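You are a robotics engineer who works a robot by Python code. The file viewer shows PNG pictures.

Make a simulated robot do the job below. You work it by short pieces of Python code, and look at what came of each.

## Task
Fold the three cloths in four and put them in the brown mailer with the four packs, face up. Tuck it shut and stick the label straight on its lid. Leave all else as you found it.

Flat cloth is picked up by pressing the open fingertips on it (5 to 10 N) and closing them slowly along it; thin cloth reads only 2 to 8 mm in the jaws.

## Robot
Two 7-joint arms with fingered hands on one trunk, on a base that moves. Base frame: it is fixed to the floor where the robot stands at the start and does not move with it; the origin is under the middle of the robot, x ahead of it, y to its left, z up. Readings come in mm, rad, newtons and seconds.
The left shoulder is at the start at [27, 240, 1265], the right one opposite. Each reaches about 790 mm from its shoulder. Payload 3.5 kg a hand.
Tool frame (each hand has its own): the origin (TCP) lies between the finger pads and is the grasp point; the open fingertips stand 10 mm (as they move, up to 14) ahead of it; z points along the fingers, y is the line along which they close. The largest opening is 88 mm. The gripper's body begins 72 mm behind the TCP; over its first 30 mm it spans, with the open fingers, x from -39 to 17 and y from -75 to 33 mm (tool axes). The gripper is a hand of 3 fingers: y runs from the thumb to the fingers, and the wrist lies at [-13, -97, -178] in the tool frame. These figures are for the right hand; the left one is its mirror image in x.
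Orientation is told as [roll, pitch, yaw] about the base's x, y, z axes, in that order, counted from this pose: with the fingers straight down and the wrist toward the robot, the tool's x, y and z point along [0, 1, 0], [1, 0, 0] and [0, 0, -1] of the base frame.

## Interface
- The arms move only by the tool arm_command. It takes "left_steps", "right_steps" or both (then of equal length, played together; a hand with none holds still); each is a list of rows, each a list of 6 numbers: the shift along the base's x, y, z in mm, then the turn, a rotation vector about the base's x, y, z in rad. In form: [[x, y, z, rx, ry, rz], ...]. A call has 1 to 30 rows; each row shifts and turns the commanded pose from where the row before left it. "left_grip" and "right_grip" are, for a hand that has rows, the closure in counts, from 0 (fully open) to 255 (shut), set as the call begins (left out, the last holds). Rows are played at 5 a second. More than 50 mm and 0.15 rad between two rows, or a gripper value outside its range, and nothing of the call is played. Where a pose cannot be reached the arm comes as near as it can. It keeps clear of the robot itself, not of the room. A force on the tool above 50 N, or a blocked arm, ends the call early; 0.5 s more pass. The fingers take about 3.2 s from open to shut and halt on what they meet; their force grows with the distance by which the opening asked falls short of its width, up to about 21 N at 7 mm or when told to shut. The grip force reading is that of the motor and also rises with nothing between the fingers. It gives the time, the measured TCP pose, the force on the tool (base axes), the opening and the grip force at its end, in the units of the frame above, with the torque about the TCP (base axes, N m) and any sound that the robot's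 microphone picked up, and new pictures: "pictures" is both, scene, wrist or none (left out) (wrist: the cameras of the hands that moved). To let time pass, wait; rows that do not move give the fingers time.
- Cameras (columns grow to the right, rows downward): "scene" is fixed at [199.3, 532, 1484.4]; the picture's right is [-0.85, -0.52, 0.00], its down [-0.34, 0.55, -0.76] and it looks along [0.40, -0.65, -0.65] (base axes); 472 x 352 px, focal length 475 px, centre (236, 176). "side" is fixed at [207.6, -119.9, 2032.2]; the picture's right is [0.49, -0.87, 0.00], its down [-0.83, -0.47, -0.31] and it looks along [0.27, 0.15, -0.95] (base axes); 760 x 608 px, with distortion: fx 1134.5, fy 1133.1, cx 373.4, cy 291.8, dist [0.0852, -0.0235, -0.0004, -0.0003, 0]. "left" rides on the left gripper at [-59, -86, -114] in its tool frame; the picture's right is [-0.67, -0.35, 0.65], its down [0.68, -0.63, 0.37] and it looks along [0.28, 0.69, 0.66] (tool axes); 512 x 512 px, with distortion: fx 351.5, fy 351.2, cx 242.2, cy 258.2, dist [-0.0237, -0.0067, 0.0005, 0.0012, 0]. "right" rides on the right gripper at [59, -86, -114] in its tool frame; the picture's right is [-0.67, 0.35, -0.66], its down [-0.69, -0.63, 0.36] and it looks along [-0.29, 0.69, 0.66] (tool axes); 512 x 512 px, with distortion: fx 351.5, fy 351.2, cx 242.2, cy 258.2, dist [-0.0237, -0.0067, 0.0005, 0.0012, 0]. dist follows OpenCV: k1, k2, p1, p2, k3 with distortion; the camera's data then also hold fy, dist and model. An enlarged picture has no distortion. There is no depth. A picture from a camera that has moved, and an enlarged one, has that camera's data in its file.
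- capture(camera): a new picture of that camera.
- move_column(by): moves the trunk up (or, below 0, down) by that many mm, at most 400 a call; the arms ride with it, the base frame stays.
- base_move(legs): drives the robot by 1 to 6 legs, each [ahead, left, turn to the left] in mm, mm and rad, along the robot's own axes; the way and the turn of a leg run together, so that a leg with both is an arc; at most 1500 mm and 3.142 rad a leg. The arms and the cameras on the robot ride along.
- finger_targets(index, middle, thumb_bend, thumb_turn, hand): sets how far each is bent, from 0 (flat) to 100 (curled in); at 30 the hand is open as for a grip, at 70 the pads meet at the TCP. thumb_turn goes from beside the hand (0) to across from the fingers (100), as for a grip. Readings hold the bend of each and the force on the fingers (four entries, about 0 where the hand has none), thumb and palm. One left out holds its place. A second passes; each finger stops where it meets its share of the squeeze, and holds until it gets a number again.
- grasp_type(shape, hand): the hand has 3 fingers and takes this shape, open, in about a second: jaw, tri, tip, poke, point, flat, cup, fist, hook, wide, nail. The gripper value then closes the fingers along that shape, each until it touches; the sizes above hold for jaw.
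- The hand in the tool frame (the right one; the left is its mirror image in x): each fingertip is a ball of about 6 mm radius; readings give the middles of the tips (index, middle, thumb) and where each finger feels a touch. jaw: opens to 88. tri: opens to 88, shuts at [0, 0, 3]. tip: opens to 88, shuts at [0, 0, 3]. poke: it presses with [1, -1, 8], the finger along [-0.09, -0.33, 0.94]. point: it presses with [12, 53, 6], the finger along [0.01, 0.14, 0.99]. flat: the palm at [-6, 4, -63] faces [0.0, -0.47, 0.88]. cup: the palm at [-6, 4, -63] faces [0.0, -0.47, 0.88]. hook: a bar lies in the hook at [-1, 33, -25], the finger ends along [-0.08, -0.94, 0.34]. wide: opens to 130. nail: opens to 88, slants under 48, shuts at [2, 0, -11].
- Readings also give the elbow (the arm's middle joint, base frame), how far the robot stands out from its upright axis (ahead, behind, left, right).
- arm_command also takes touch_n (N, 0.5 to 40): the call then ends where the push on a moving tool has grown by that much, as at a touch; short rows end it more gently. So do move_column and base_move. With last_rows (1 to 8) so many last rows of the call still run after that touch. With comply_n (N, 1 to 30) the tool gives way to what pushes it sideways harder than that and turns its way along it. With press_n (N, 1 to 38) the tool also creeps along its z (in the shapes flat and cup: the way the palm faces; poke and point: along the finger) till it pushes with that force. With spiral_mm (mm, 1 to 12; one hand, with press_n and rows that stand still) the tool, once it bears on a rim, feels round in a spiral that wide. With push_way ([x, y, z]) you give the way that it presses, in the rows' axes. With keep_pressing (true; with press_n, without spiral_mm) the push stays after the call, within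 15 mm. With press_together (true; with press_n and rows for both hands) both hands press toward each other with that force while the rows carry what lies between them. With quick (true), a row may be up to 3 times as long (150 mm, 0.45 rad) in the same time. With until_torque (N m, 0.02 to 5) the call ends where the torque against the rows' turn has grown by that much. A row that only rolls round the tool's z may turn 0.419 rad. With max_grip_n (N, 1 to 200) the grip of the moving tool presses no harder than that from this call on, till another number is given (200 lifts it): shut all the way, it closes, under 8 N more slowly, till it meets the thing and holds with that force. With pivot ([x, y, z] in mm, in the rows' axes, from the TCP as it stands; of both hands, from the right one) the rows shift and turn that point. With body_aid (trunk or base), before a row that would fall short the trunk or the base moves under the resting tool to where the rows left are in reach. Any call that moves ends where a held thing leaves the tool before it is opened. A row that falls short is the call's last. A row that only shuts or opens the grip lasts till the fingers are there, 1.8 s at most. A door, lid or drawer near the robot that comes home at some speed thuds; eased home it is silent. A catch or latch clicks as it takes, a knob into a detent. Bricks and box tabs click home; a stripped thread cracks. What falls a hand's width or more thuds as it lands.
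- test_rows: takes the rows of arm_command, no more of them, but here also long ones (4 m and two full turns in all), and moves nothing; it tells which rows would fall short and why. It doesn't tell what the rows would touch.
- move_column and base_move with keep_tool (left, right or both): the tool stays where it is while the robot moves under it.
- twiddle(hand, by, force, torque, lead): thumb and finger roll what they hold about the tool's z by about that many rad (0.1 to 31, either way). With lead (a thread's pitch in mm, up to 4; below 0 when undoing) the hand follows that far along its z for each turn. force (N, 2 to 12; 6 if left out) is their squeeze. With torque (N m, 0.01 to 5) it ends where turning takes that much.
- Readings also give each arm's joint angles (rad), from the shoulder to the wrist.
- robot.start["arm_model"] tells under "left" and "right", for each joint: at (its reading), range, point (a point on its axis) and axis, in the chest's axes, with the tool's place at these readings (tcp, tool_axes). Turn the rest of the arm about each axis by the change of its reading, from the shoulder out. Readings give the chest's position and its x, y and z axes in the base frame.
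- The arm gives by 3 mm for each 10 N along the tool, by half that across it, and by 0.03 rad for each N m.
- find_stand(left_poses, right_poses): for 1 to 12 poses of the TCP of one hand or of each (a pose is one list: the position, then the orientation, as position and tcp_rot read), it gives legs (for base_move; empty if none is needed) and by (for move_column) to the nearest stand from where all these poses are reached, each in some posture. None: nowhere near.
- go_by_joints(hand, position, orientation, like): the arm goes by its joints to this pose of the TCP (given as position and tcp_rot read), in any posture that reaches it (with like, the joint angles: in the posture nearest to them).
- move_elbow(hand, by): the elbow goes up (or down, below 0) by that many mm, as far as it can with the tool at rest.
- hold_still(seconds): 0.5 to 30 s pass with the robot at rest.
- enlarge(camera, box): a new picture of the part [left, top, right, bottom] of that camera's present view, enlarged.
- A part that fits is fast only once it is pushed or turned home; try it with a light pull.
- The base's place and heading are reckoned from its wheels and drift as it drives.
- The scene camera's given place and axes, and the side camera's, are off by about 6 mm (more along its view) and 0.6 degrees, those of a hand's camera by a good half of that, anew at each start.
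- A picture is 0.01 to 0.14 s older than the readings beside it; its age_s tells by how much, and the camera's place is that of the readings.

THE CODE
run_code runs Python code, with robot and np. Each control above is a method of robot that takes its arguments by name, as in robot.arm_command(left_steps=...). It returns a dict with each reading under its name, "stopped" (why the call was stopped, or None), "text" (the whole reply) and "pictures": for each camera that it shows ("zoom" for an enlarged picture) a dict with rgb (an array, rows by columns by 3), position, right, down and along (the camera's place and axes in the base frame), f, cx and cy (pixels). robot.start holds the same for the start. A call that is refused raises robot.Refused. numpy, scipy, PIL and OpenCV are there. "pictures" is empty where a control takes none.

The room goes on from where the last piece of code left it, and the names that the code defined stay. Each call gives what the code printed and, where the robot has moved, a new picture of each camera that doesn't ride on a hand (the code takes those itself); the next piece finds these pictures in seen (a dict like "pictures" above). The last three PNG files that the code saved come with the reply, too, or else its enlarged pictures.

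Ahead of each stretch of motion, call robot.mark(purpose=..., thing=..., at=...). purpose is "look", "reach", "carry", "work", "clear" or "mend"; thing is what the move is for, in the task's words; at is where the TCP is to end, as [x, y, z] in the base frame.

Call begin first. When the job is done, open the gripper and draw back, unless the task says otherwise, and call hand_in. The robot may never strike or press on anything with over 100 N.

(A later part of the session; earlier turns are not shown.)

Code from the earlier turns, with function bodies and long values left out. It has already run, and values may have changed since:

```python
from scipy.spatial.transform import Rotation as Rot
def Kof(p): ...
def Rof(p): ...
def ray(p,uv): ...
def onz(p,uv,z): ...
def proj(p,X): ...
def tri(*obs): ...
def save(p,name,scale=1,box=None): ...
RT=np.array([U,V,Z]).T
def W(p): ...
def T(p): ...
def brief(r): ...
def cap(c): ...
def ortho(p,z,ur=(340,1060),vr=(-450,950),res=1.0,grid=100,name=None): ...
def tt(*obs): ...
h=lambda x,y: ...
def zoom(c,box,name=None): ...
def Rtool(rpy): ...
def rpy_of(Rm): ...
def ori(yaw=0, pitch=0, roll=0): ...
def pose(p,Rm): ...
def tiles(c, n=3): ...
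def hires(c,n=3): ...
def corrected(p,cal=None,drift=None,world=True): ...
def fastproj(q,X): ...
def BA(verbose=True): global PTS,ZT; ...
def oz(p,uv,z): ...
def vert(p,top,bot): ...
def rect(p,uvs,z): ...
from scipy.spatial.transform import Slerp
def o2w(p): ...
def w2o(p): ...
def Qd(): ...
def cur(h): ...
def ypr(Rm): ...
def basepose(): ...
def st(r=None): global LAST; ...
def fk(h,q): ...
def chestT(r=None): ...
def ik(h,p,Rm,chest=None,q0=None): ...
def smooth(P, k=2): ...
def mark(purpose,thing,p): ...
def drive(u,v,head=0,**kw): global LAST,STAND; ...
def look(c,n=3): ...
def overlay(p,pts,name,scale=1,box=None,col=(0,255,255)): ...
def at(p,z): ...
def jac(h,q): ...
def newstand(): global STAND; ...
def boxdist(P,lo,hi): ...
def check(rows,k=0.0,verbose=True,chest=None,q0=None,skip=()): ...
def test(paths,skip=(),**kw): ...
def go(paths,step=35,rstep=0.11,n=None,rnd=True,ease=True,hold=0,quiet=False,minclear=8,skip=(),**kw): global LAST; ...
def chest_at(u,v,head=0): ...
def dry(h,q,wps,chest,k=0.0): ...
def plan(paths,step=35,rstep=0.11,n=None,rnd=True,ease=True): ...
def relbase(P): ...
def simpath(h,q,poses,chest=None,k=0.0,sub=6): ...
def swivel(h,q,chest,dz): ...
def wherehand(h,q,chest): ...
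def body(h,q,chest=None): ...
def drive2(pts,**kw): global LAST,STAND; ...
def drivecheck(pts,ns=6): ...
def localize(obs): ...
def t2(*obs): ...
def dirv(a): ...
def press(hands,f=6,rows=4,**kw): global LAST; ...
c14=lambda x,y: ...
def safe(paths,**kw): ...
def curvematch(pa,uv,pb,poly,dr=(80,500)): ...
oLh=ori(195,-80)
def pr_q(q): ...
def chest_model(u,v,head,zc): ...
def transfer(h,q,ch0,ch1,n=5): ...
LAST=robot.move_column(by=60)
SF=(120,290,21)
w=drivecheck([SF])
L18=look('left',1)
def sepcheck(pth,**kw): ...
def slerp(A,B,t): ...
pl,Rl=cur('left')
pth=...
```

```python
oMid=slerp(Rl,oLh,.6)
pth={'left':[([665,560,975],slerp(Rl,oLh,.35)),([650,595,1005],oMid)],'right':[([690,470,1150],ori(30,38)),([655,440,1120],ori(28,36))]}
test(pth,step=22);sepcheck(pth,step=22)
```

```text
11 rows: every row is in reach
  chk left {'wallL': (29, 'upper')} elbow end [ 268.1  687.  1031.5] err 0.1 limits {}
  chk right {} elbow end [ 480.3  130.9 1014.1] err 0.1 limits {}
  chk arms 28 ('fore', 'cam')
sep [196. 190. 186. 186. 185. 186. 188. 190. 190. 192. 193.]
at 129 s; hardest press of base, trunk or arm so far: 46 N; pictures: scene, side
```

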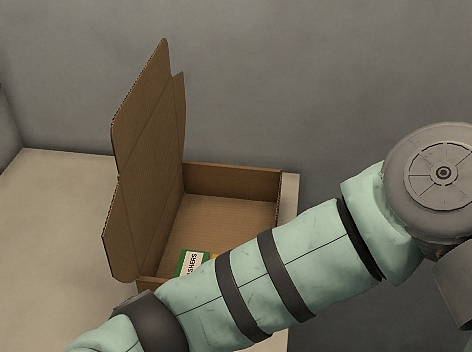

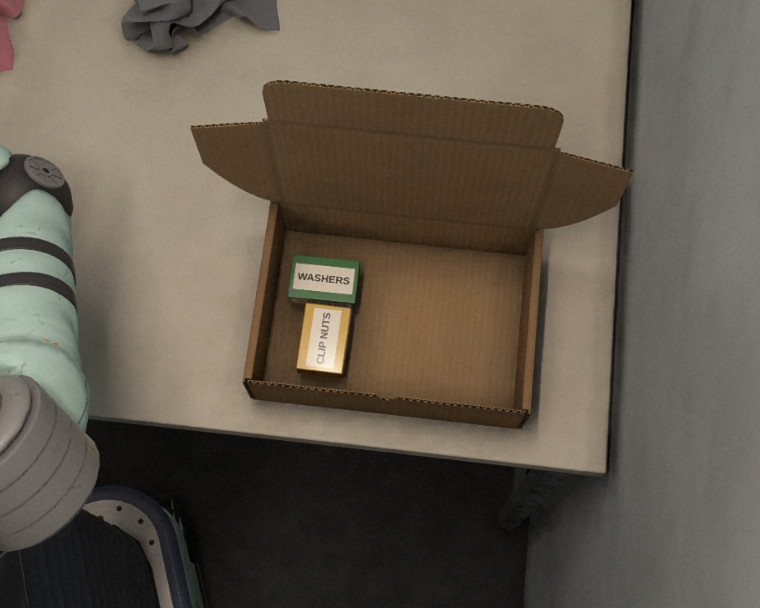

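```python
mark('work','purple cloth',[600,510,1065])
oMid=slerp(Rl,oLh,.5)
pth={'left':[([672,545,975],slerp(Rl,oLh,.28)),([665,580,1000],oMid)],'right':[([692,468,1155],ori(30,38)),([665,440,1128],ori(28,36))]}
test(pth,step=22);sepcheck(pth,step=22)
go(pth,step=22)
LAST=robot.move_elbow(hand='left',by=-35);st()
pth={'left':[([600,608,1065],oLh)],'right':[([600,415,1065],ori(20,30))]}
test(pth,step=22);sepcheck(pth,step=22)
save(look('left',1),'a.png',1.5);save(look('right',1),'b.png',1.5)
```

```text
9 rows: every row is in reach
  chk left {'wallL': (53, 'upper')} elbow end [ 278.8  663.3 1024. ] err 0.1 limits {}
  chk right {} elbow end [ 486.4  131.8 1021.5] err 0.2 limits {}
  chk arms 30 ('fore', 'cam')
sep [196. 191. 188. 188. 188. 188. 188. 188. 190.]
t 131.5 stopped None base [119.9 297.9  21.2] chest [ 118.1  292.5 1206.6] bow 4.8 out [630.0, 260.0, 380.0, 350.0] trunk [-282.0, 173.0]
  left [665.3 582.4 999.4] ypr [-63.8 -48.5  72.3] F [-0.6  1.3 -1. ] w 0.0 gf 21.2 ff [0.0, 0.1, 0.1, 0.0, 0.0, 0.1] elb [ 284.3  690.4 1052. ] q [0.97, 0.46, -0.81, 1.67, 0.72, -1.52, -0.86]
  right [ 665.5  442.5 1127.6] ypr [28.2 35.9  0. ] F [2.4 2.8 1.7] w 0.0 gf 21.5 ff [0.1, 0.1, 0.0, 0.0, 0.0, 0.0] elb [ 483.7  135.  1021. ] q [0.87, 0.3, -0.45, 2.03, 0.49, -1.78, 1.21]
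  >> left joints allow a turn about the tool's z of: [1.047, -1.396] | right joints allow a turn about the tool's z of: [0.873, -5.236] | hardest press of base, trunk or arm so far: 46 N
t 132.4 stopped None base [119.9 297.9  21.2] chest [ 117.9  292.3 1206.4] bow 4.8 out [630.0, 260.0, 360.0, 350.0] trunk [-282.0, 173.0]
  left [ 665.6  582.7 1000.2] ypr [-64.1 -48.8  72.1] F [-1.2  0.7 -0.7] w 0.0 gf 20.9 ff [0.0, 0.0, 0.0, 0.0, 0.0, 0.0] elb [ 278.2  665.8 1024. ] q [0.88, 0.36, -0.66, 1.67, 0.66, -1.57, -1.0]
  right [ 665.3  442.3 1128. ] ypr [28.2 36.  -0. ] F [2.5 3.  1.1] w 0.0 gf 21.0 ff [0.0, 0.0, 0.0, 0.1, 0.0, 0.0] elb [ 484.1  135.9 1021. ] q [0.87, 0.3, -0.45, 2.03, 0.5, -1.78, 1.21]
  >> hardest press of base, trunk or arm so far: 46 N
9 rows: every row is in reach
  chk left {'wallL': (-27, 'upper')} elbow end [ 261.   742.8 1084.7] err 0.1 limits {}
  chk right {} elbow end [425.5 143.1 965.9] err 0.1 limits {}
  chk arms 36 ('fore', 'cam')
sep [187. 183. 180. 179. 179. 181. 185. 190. 193.]
at 133 s; hardest press of base, trunk or arm so far: 46 N; pictures: scene, side, a.png, b.png
```

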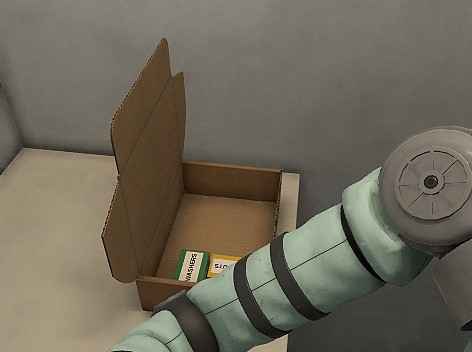

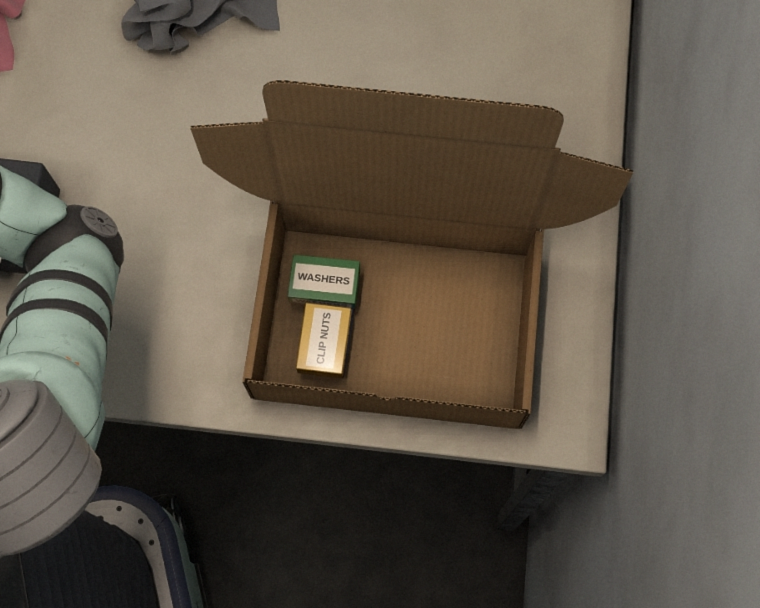

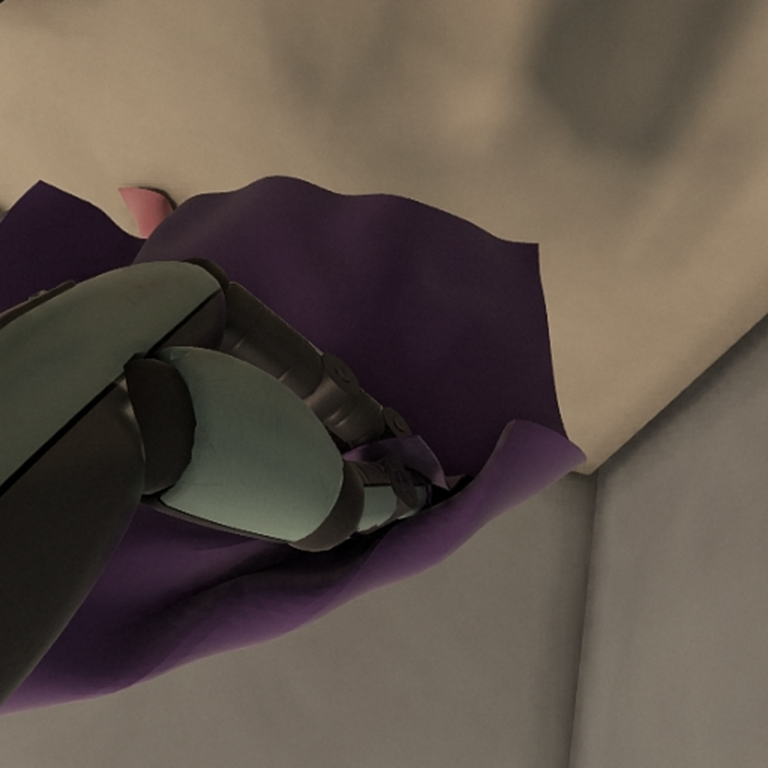

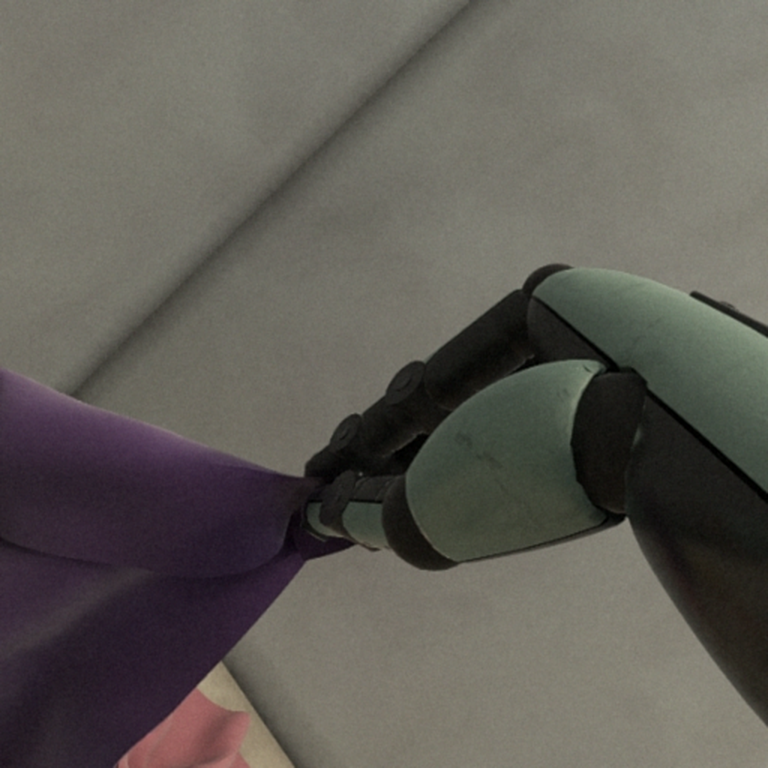

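```python
LAST=robot.move_elbow(hand='left',by=-55);st()
w=check(plan(pth,step=22))
if w>30:
    go(pth,step=22,hold=3)
    save(look('left',1),'a.png',2);save(look('right',1),'b.png',2)
```

```text
t 134.3 stopped None base [119.9 297.9  21.2] chest [ 117.9  291.4 1206.3] bow 4.7 out [630.0, 260.0, 300.0, 350.0] trunk [-282.0, 173.0]
  left [ 665.7  582.2 1000.1] ypr [-64.2 -48.8  72. ] F [-0.1  1.2 -1. ] w 0.0 gf 21.2 ff [0.0, 0.0, 0.1, 0.0, 0.0, 0.0] elb [263.8 557.9 971. ] q [0.7, -0.04, -0.25, 1.66, 0.38, -1.6, -1.46]
  right [ 665.5  441.6 1127.7] ypr [28.1 35.9  0. ] F [1.1 2.3 1.4] w 0.0 gf 20.4 ff [0.1, 0.0, 0.0, 0.0, 0.1, 0.1] elb [ 484.1  135.9 1021. ] q [0.87, 0.3, -0.45, 2.03, 0.5, -1.78, 1.21]
  >> hardest press of base, trunk or arm so far: 46 N
  chk left {} elbow end [263.1 604.3 979. ] err 0.1 limits {}
  chk right {} elbow end [425.6 143.1 966. ] err 0.1 limits {}
  chk arms 36 ('fore', 'cam')
t 137.6 stopped None base [119.9 297.9  21.2] chest [ 117.5  292.6 1206.4] bow 4.7 out [580.0, 260.0, 360.0, 340.0] trunk [-282.0, 173.0]
  left [ 600.2  607.8 1064.2] ypr [-164.5  -80.2    0.3] F [-1.   2.3 -1.9] w 0.0 gf 21.4 ff [0.0, 0.1, 0.0, 0.1, 0.1, 0.1] elb [ 260.5  662.5 1004. ] q [0.78, 0.32, -0.38, 1.98, 1.04, -2.23, -1.75]
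  right [ 599.5  416.  1065. ] ypr [20.4 30.  -0.4] F [1.2 1.1 0.4] w 0.0 gf 20.7 ff [0.0, 0.0, 0.0, 0.1, 0.1, 0.0] elb [436.2 135.6 974. ] q [0.69, 0.21, -0.58, 2.19, 0.41, -2.1, 1.43]
  >> left joints allow a turn about the tool's z of: [0.873, -1.92] | right joints allow a turn about the tool's z of: [0.698, -4.363] | hardest press of base, trunk or arm so far: 46 N
at 138 s; hardest press of base, trunk or arm so far: 46 N; pictures: scene, side, a.png, b.png
```

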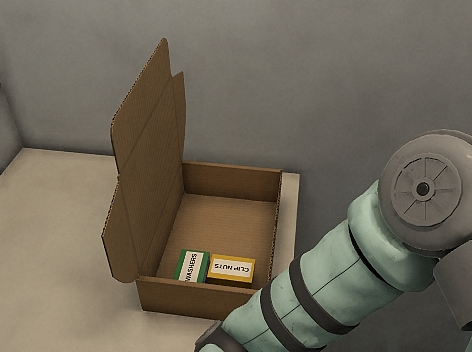

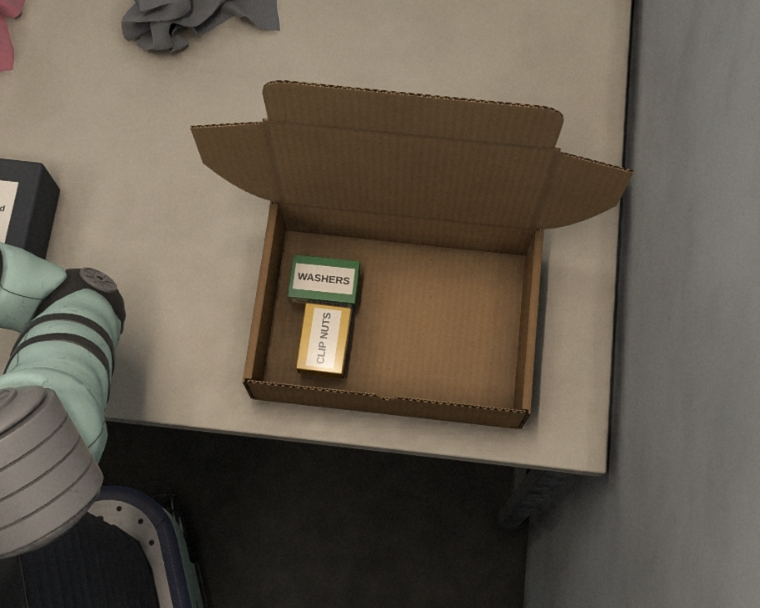

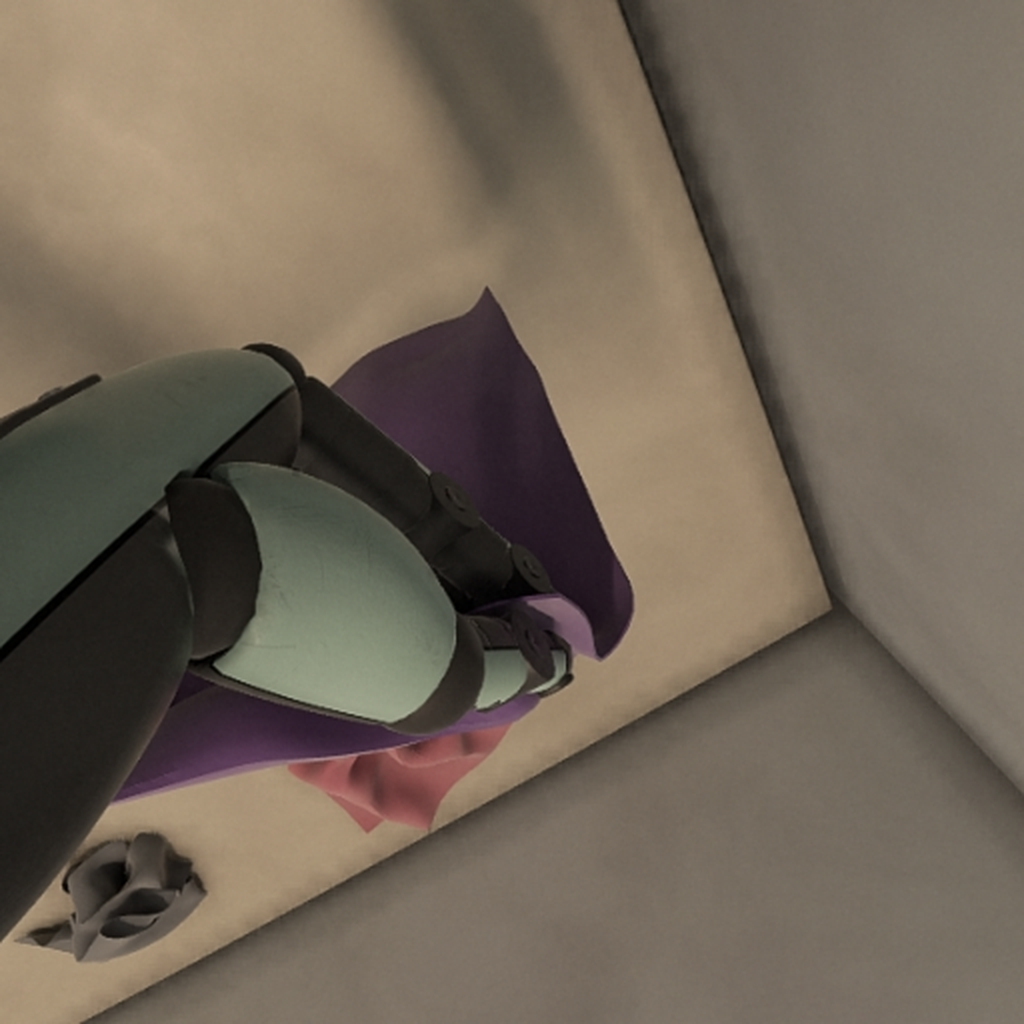

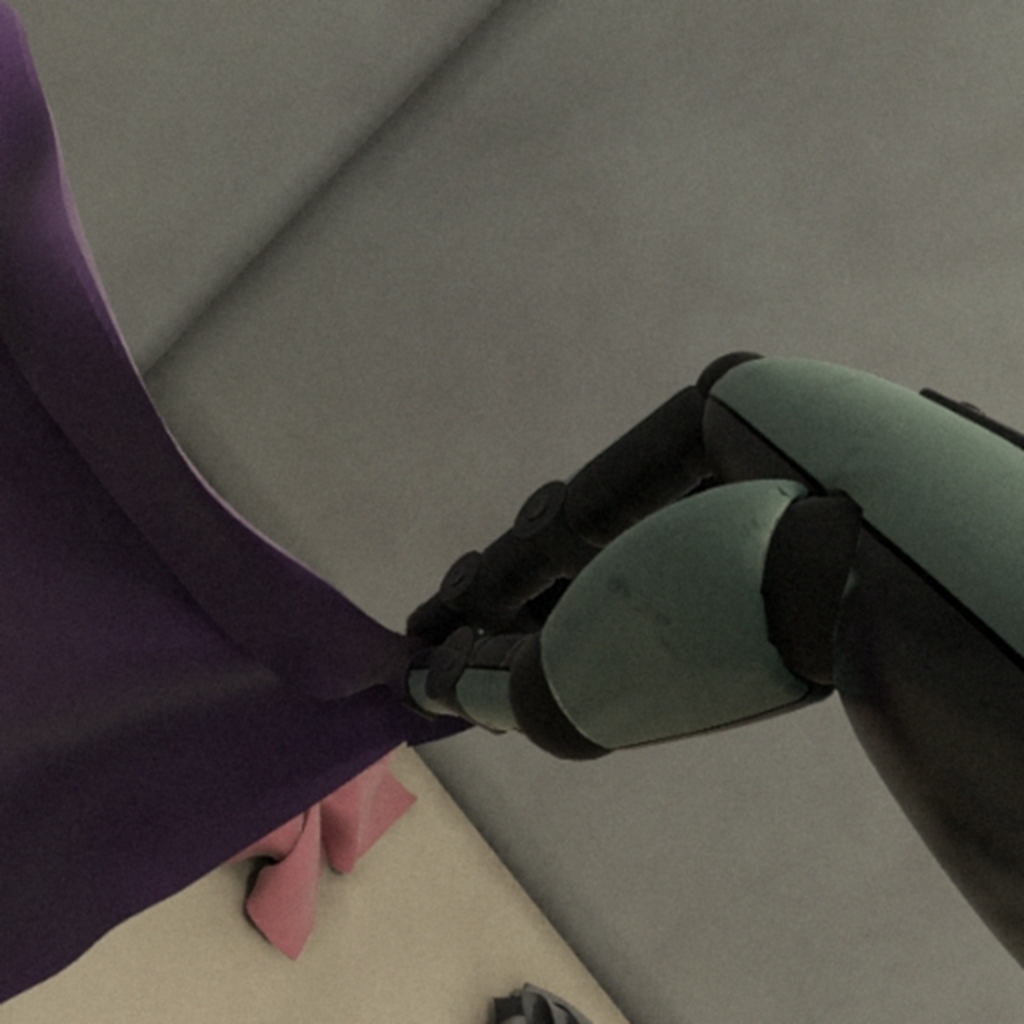

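```python
L19=look('left',1);R19=look('right',1)
def onu(p,uv,u):
    o,v=ray(corrected(p),uv);o=T(o);v=T(v);return o+v*(u-o[0])/v[0]
for uv in [(410,635),(300,570),(200,475),(140,370),(80,230),(40,90),(10,0)]: print('top',onu(R19,np.array(uv)/2,602))
for uv in [(320,697),(240,650),(120,500),(0,340)]: print('hem',onu(R19,np.array(uv)/2,595))
for uv in [(400,745),(200,880),(0,1000)]: print('right edge',onu(R19,np.array(uv)/2,605))
for u in [590,605,620]: print('BL',onu(L19,(243.5,143),u),onu(L19,(190,173),u))
save(R19,'a.png',2)
```

```text
top [ 602.   422.9 1058.6]
top [ 602.   449.  1048.1]
top [ 602.   480.  1043.4]
top [ 602.   507.  1047.8]
top [ 602.   540.2 1057.5]
top [ 602.   570.2 1070.8]
top [ 602.   591.  1078.6]
hem [ 595.   424.8 1037. ]
hem [ 595.   443.5 1028.9]
hem [ 595.   485.9 1028.3]
hem [ 595.   532.1 1028.9]
right edge [ 605.   405.3 1038.9]
right edge [605.  408.7 972.9]
right edge [605.  416.1 891.7]
BL [590.  644.6 910.3] [590.  597.6 897.2]
BL [605.  646.2 871.4] [605.  592.  856.4]
BL [620.  647.8 832.6] [620.  586.4 815.6]
at 140 s; hardest press of base, trunk or arm so far: 46 N; pictures: a.png
```

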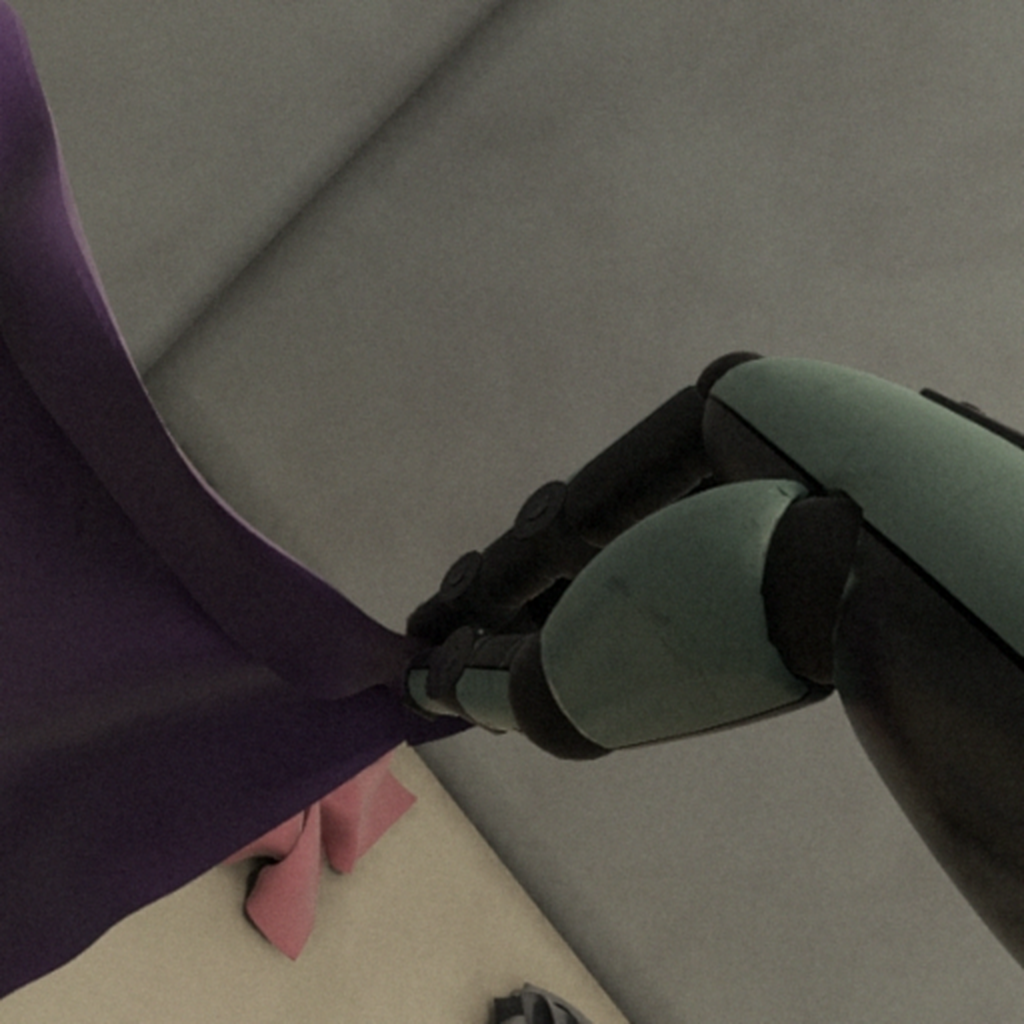

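```python
mark('work','purple cloth, first fold',[745,515,905])
pth={'left':[([595,615,1030],ori(195,-78)),([660,615,965],None),([745,615,905],ori(195,-65))],
     'right':[([595,413,1030],ori(18,25)),([660,413,965],None),([745,413,905],ori(15,10))]}
test(pth,step=16)
go(pth,step=16,minclear=20)
L20=look('left',1);R20=look('right',1);save(L20,'a.png',2);save(R20,'b.png',2)
```

```text
16 rows: every row is in reach
  chk left {'wallL': (47, 'upper')} elbow end [ 346.9  603.8 1080.4] err 0.3 limits {}
  chk right {} elbow end [ 486.4  121.  1018.5] err 0.3 limits {}
t 144.0 stopped None base [119.9 297.9  21.2] chest [ 118.8  292.5 1206.1] bow 4.8 out [710.0, 260.0, 300.0, 370.0] trunk [-282.0, 173.0]
  left [744.4 614.2 905.2] ypr [-164.5  -65.1    0.8] F [-0.8  2.1 -1. ] w 0.0 gf 21.6 ff [0.0, 0.0, 0.1, 0.0, 0.1, 0.0] elb [ 342.7  608.  1076. ] q [1.13, 0.16, -0.55, 0.8, 0.86, -1.4, -2.25]
  right [745.3 412.5 905. ] ypr [14.8 10.3  0.3] F [-0.  -1.1 -1.8] w 0.0 gf 21.2 ff [0.1, 0.1, 0.0, 0.0, 0.1, 0.1] elb [ 486.7  116.3 1020. ] q [0.85, 0.38, -0.62, 1.42, 0.56, -1.5, 1.35]
  >> left joints allow a turn about the tool's z of: [0.873, -2.618] | right joints allow a turn about the tool's z of: [1.222, -1.92] | hardest press of base, trunk or arm so far: 46 N
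at 144 s; hardest press of base, trunk or arm so far: 46 N; pictures: scene, side, a.png, b.png
```

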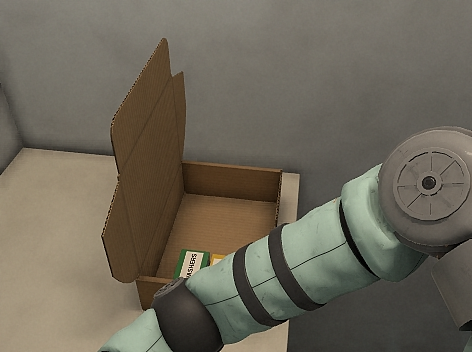

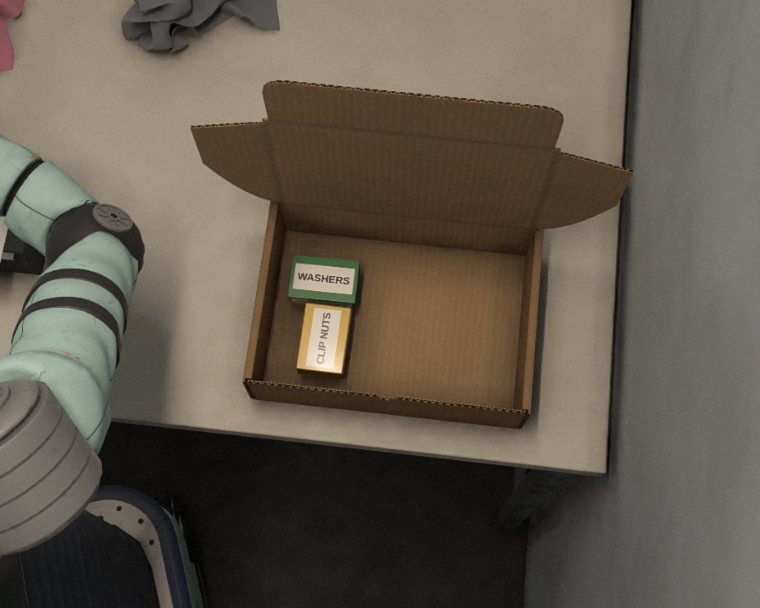

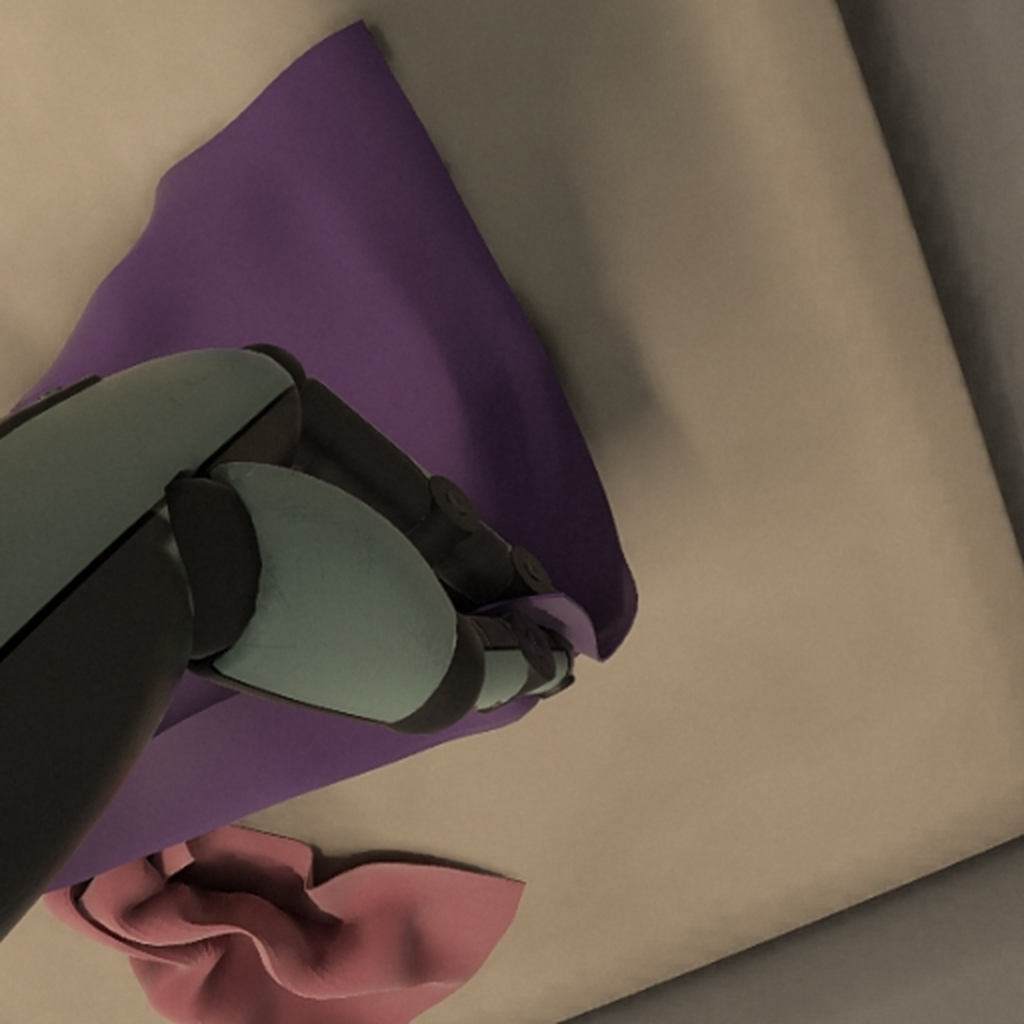

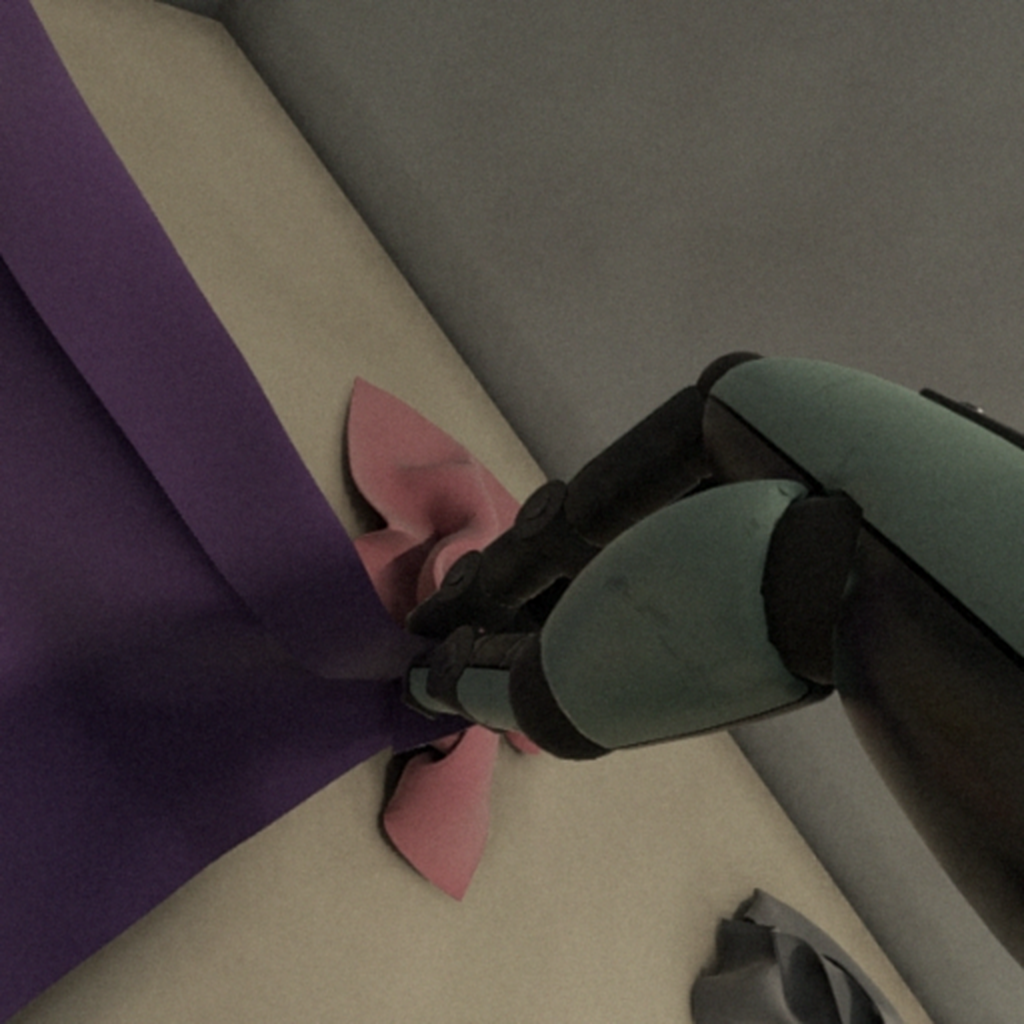

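```python
localize([(L20,'pinkA',(262.5,441)),(R20,'pinkA',(178.5,188)),(R20,'pinkC',(229,450)),(R20,'tabBL',(110,10))])
cL=corrected(L20);cR=corrected(R20)
for uv in [(364,20),(260,95),(160,180),(100,290),(20,400),(440,160),(530,320)]: print('L',oz(cL,np.array(uv)/2,806))
for uv in [(0,1018),(100,940)]: print('R',oz(cR,np.array(uv)/2,806))
print(cur('left')[0],cur('right')[0])
```

```text
drift [7.6 0.6] 0.74 res [5.2 1.2 2.3 0.9] base [123.7 295.2  21.4]
L [618.3 650.7 806. ]
L [616.8 616.8 806. ]
L [617.5 579.6 806. ]
L [629.7 543.7 806. ]
L [639.7 497.8 806. ]
L [656.9 648.6 806. ]
L [708.6 646.7 806. ]
R [680.  405.6 806. ]
R [702.6 402.1 806. ]
[747.3 613.5 905.2] [748.7 411.8 905. ]
at 144 s; hardest press of base, trunk or arm so far: 46 N; pictures: none, as the robot has not moved
```

```python
pth={'left':[([705,615,888],ori(195,-55)),([655,617,850],ori(195,-48))],
     'right':[([712,413,885],ori(12,5)),([668,415,848],ori(10,0))]}
test(pth,step=14)
go(pth,step=14,minclear=15)
L21=look('left',1);R21=look('right',1);save(L21,'a.png',2);save(R21,'b.png',2)
```

```text
9 rows: every row is in reach
  chk left {} elbow end [ 308.9  625.5 1028.6] err 0.3 limits {}
  chk right {'disp': (55, 'palm')} elbow end [454.1 128.9 981.2] err 0.2 limits {}
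t 146.5 stopped None base [123.7 295.2  21.4] chest [ 122.2  290.  1206. ] bow 4.8 out [630.0, 260.0, 320.0, 340.0] trunk [-282.0, 173.0]
  left [654.7 617.1 849.9] ypr [-165.2  -47.9   -0.1] F [ 0.7  0.8 -0.1] w 0.0 gf 20.8 ff [0.1, 0.0, 0.0, 0.0, 0.0, 0.0] elb [ 306.2  625.9 1029. ] q [0.94, 0.21, -0.49, 1.06, 1.09, -1.86, -2.1]
  right [667.8 414.8 848.1] ypr [ 9.7 -0.1 -0.2] F [ 1.2 -1.6 -1.1] w 0.0 gf 20.7 ff [0.0, 0.1, 0.0, 0.1, 0.1, 0.0] elb [452.1 128.  982. ] q [0.72, 0.25, -0.63, 1.49, 0.6, -1.76, 1.53]
  >> left joints allow a turn about the tool's z of: [0.873, -2.443] | right joints allow a turn about the tool's z of: [1.222, -2.269] | hardest press of base, trunk or arm so far: 46 N
at 146 s; hardest press of base, trunk or arm so far: 46 N; pictures: scene, side, a.png, b.png
```

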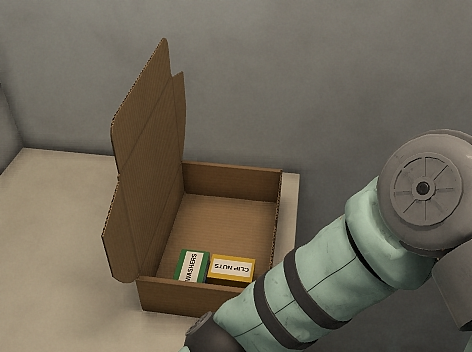

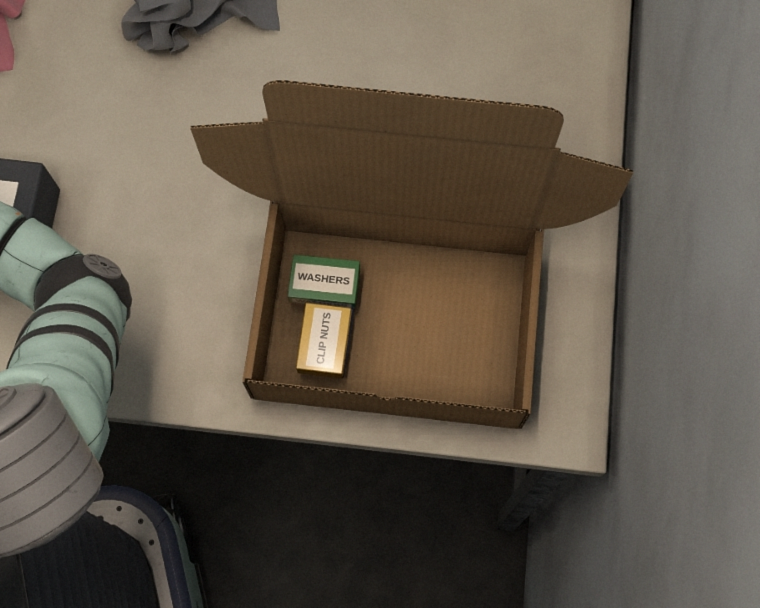

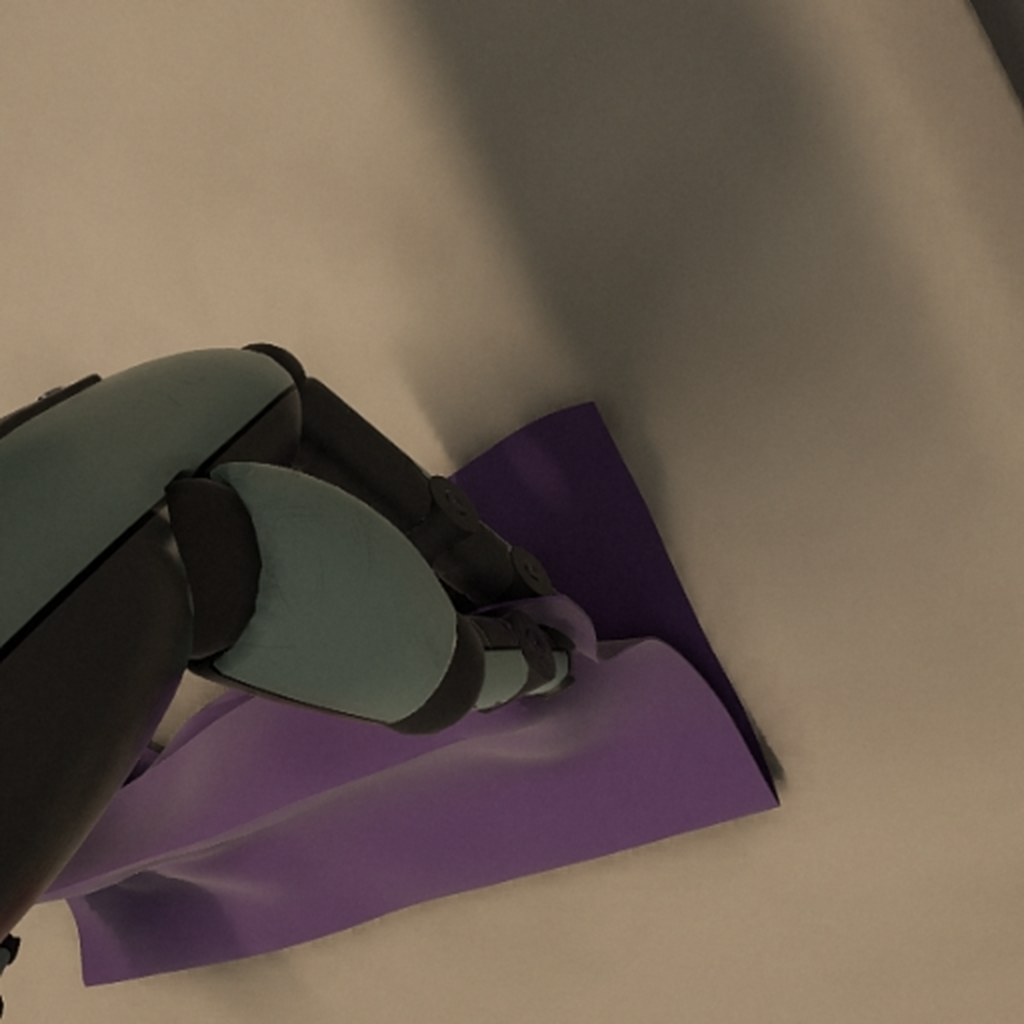

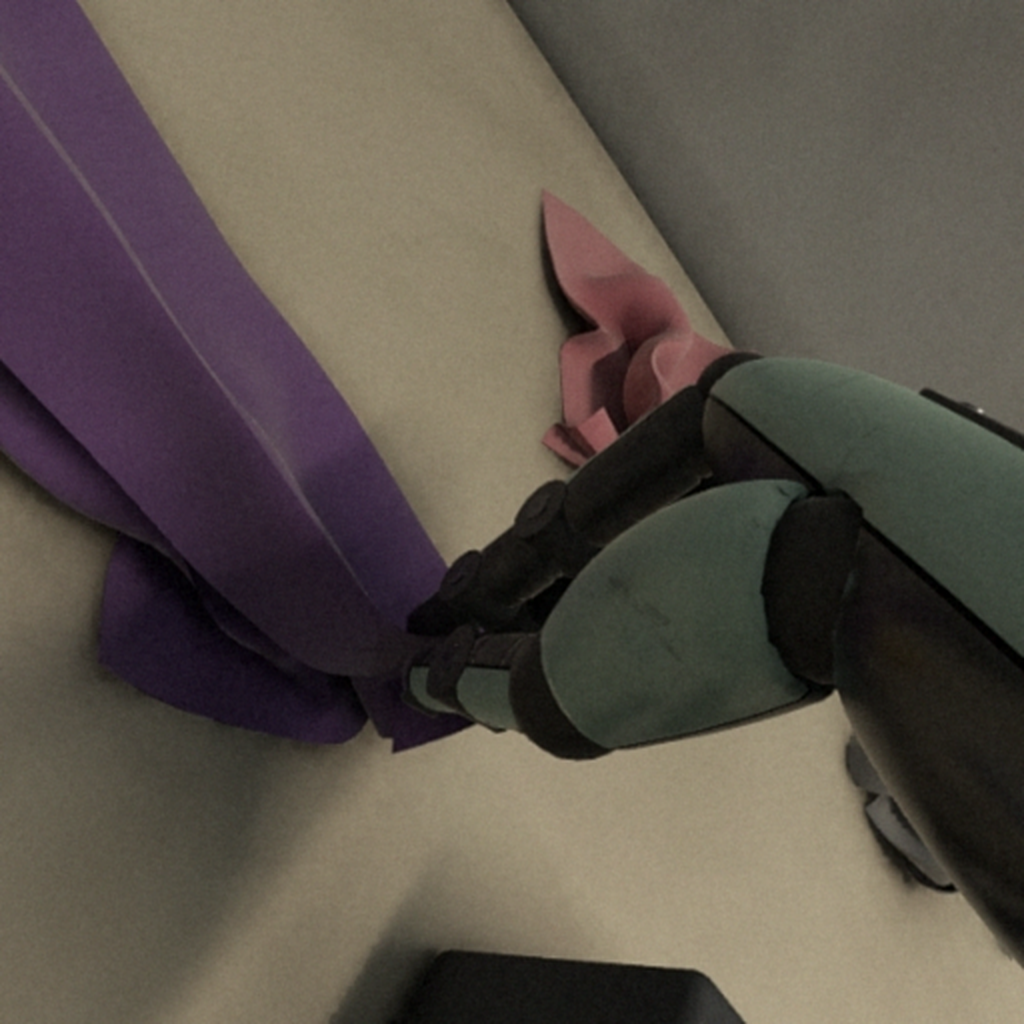

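```python
HR21=look('right');HL21=look('left')
def bright(p,g=1.8): 
    q=dict(p);q['rgb']=(255*(p['rgb']/255.)**(1/g)).astype(np.uint8);return q
save(bright(HR21),'a.png',1.4,(0,450,800,1250))
A=ortho(bright(corrected(HR21),1.4),806,ur=(580,800),vr=(370,680),res=0.3,grid=20);B=ortho(bright(corrected(HL21),1.4),806,ur=(580,800),vr=(370,680),res=0.3,grid=20)
save(np.vstack([A,B]),'b.png')
```

```text
at 146 s; hardest press of base, trunk or arm so far: 46 N; pictures: a.png, b.png
```

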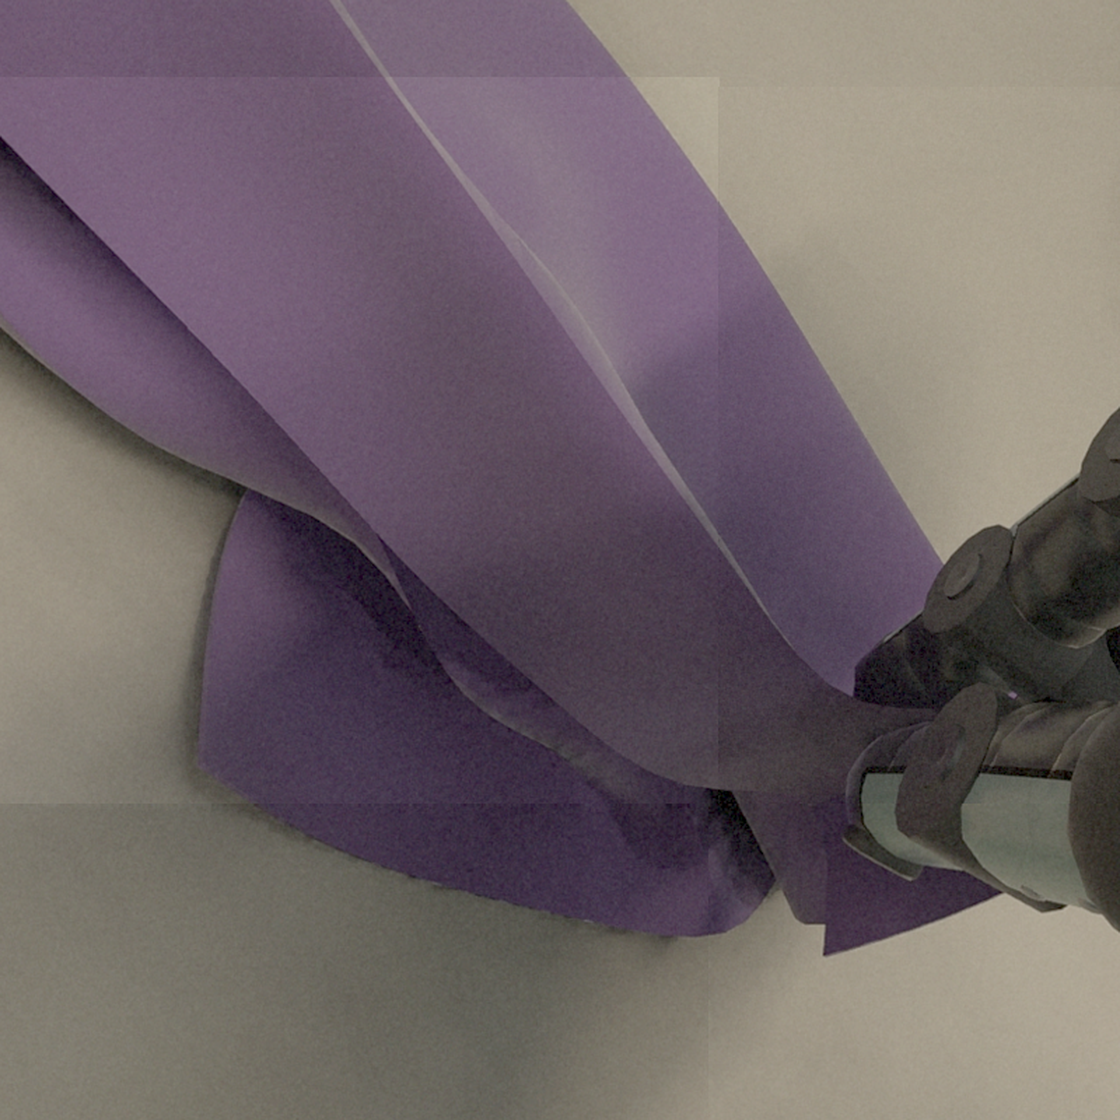

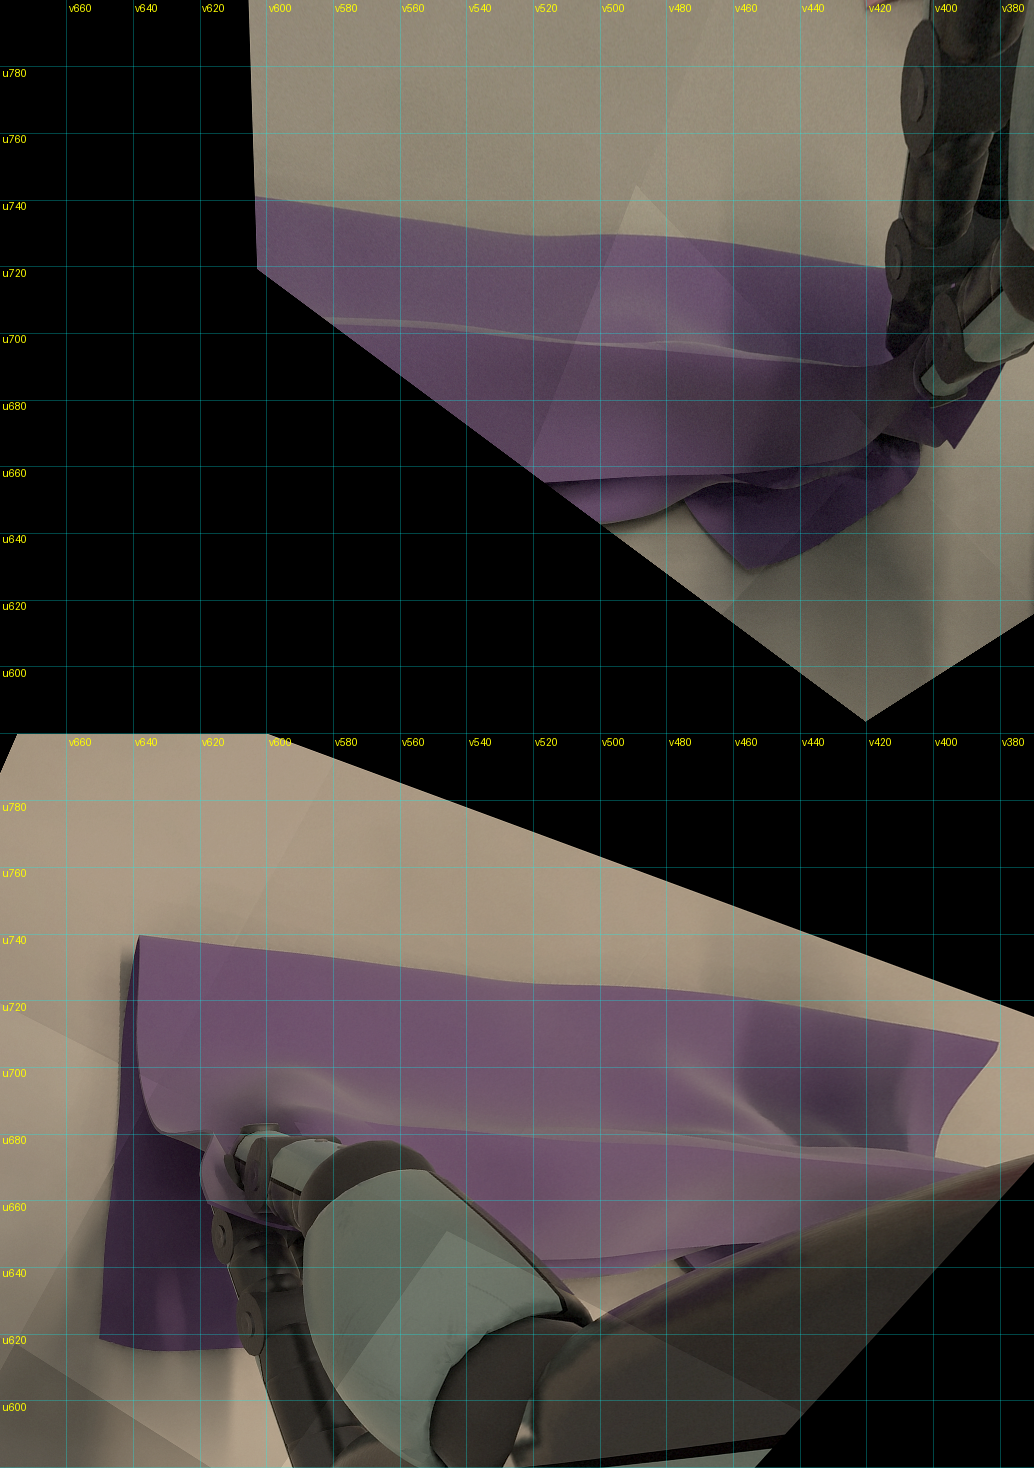

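```python
mark('mend','purple cloth, pleat in the lower layer',[500,505,1050])
pth={'left':[([670,615,930],ori(195,-60)),([640,610,1040],ori(195,-72)),([505,603,1058],ori(195,-72))],
     'right':[([675,413,930],ori(12,5)),([640,408,1040],ori(15,10)),([505,402,1058],ori(15,8))]}
test(pth,step=28)
```

```text
13 rows: every row is in reach
  chk left {'wallL': (19, 'upper')} elbow end [ 229.3  696.6 1001.4] err 0.1 limits {6: np.float64(0.06)}
  chk right {} elbow end [318.2 253.9 963.3] err 0.2 limits {2: np.float64(0.03), 6: np.float64(0.04)}
  chk arms 55 ('fore', 'cam')
at 146 s; hardest press of base, trunk or arm so far: 46 N; pictures: scene, side
```

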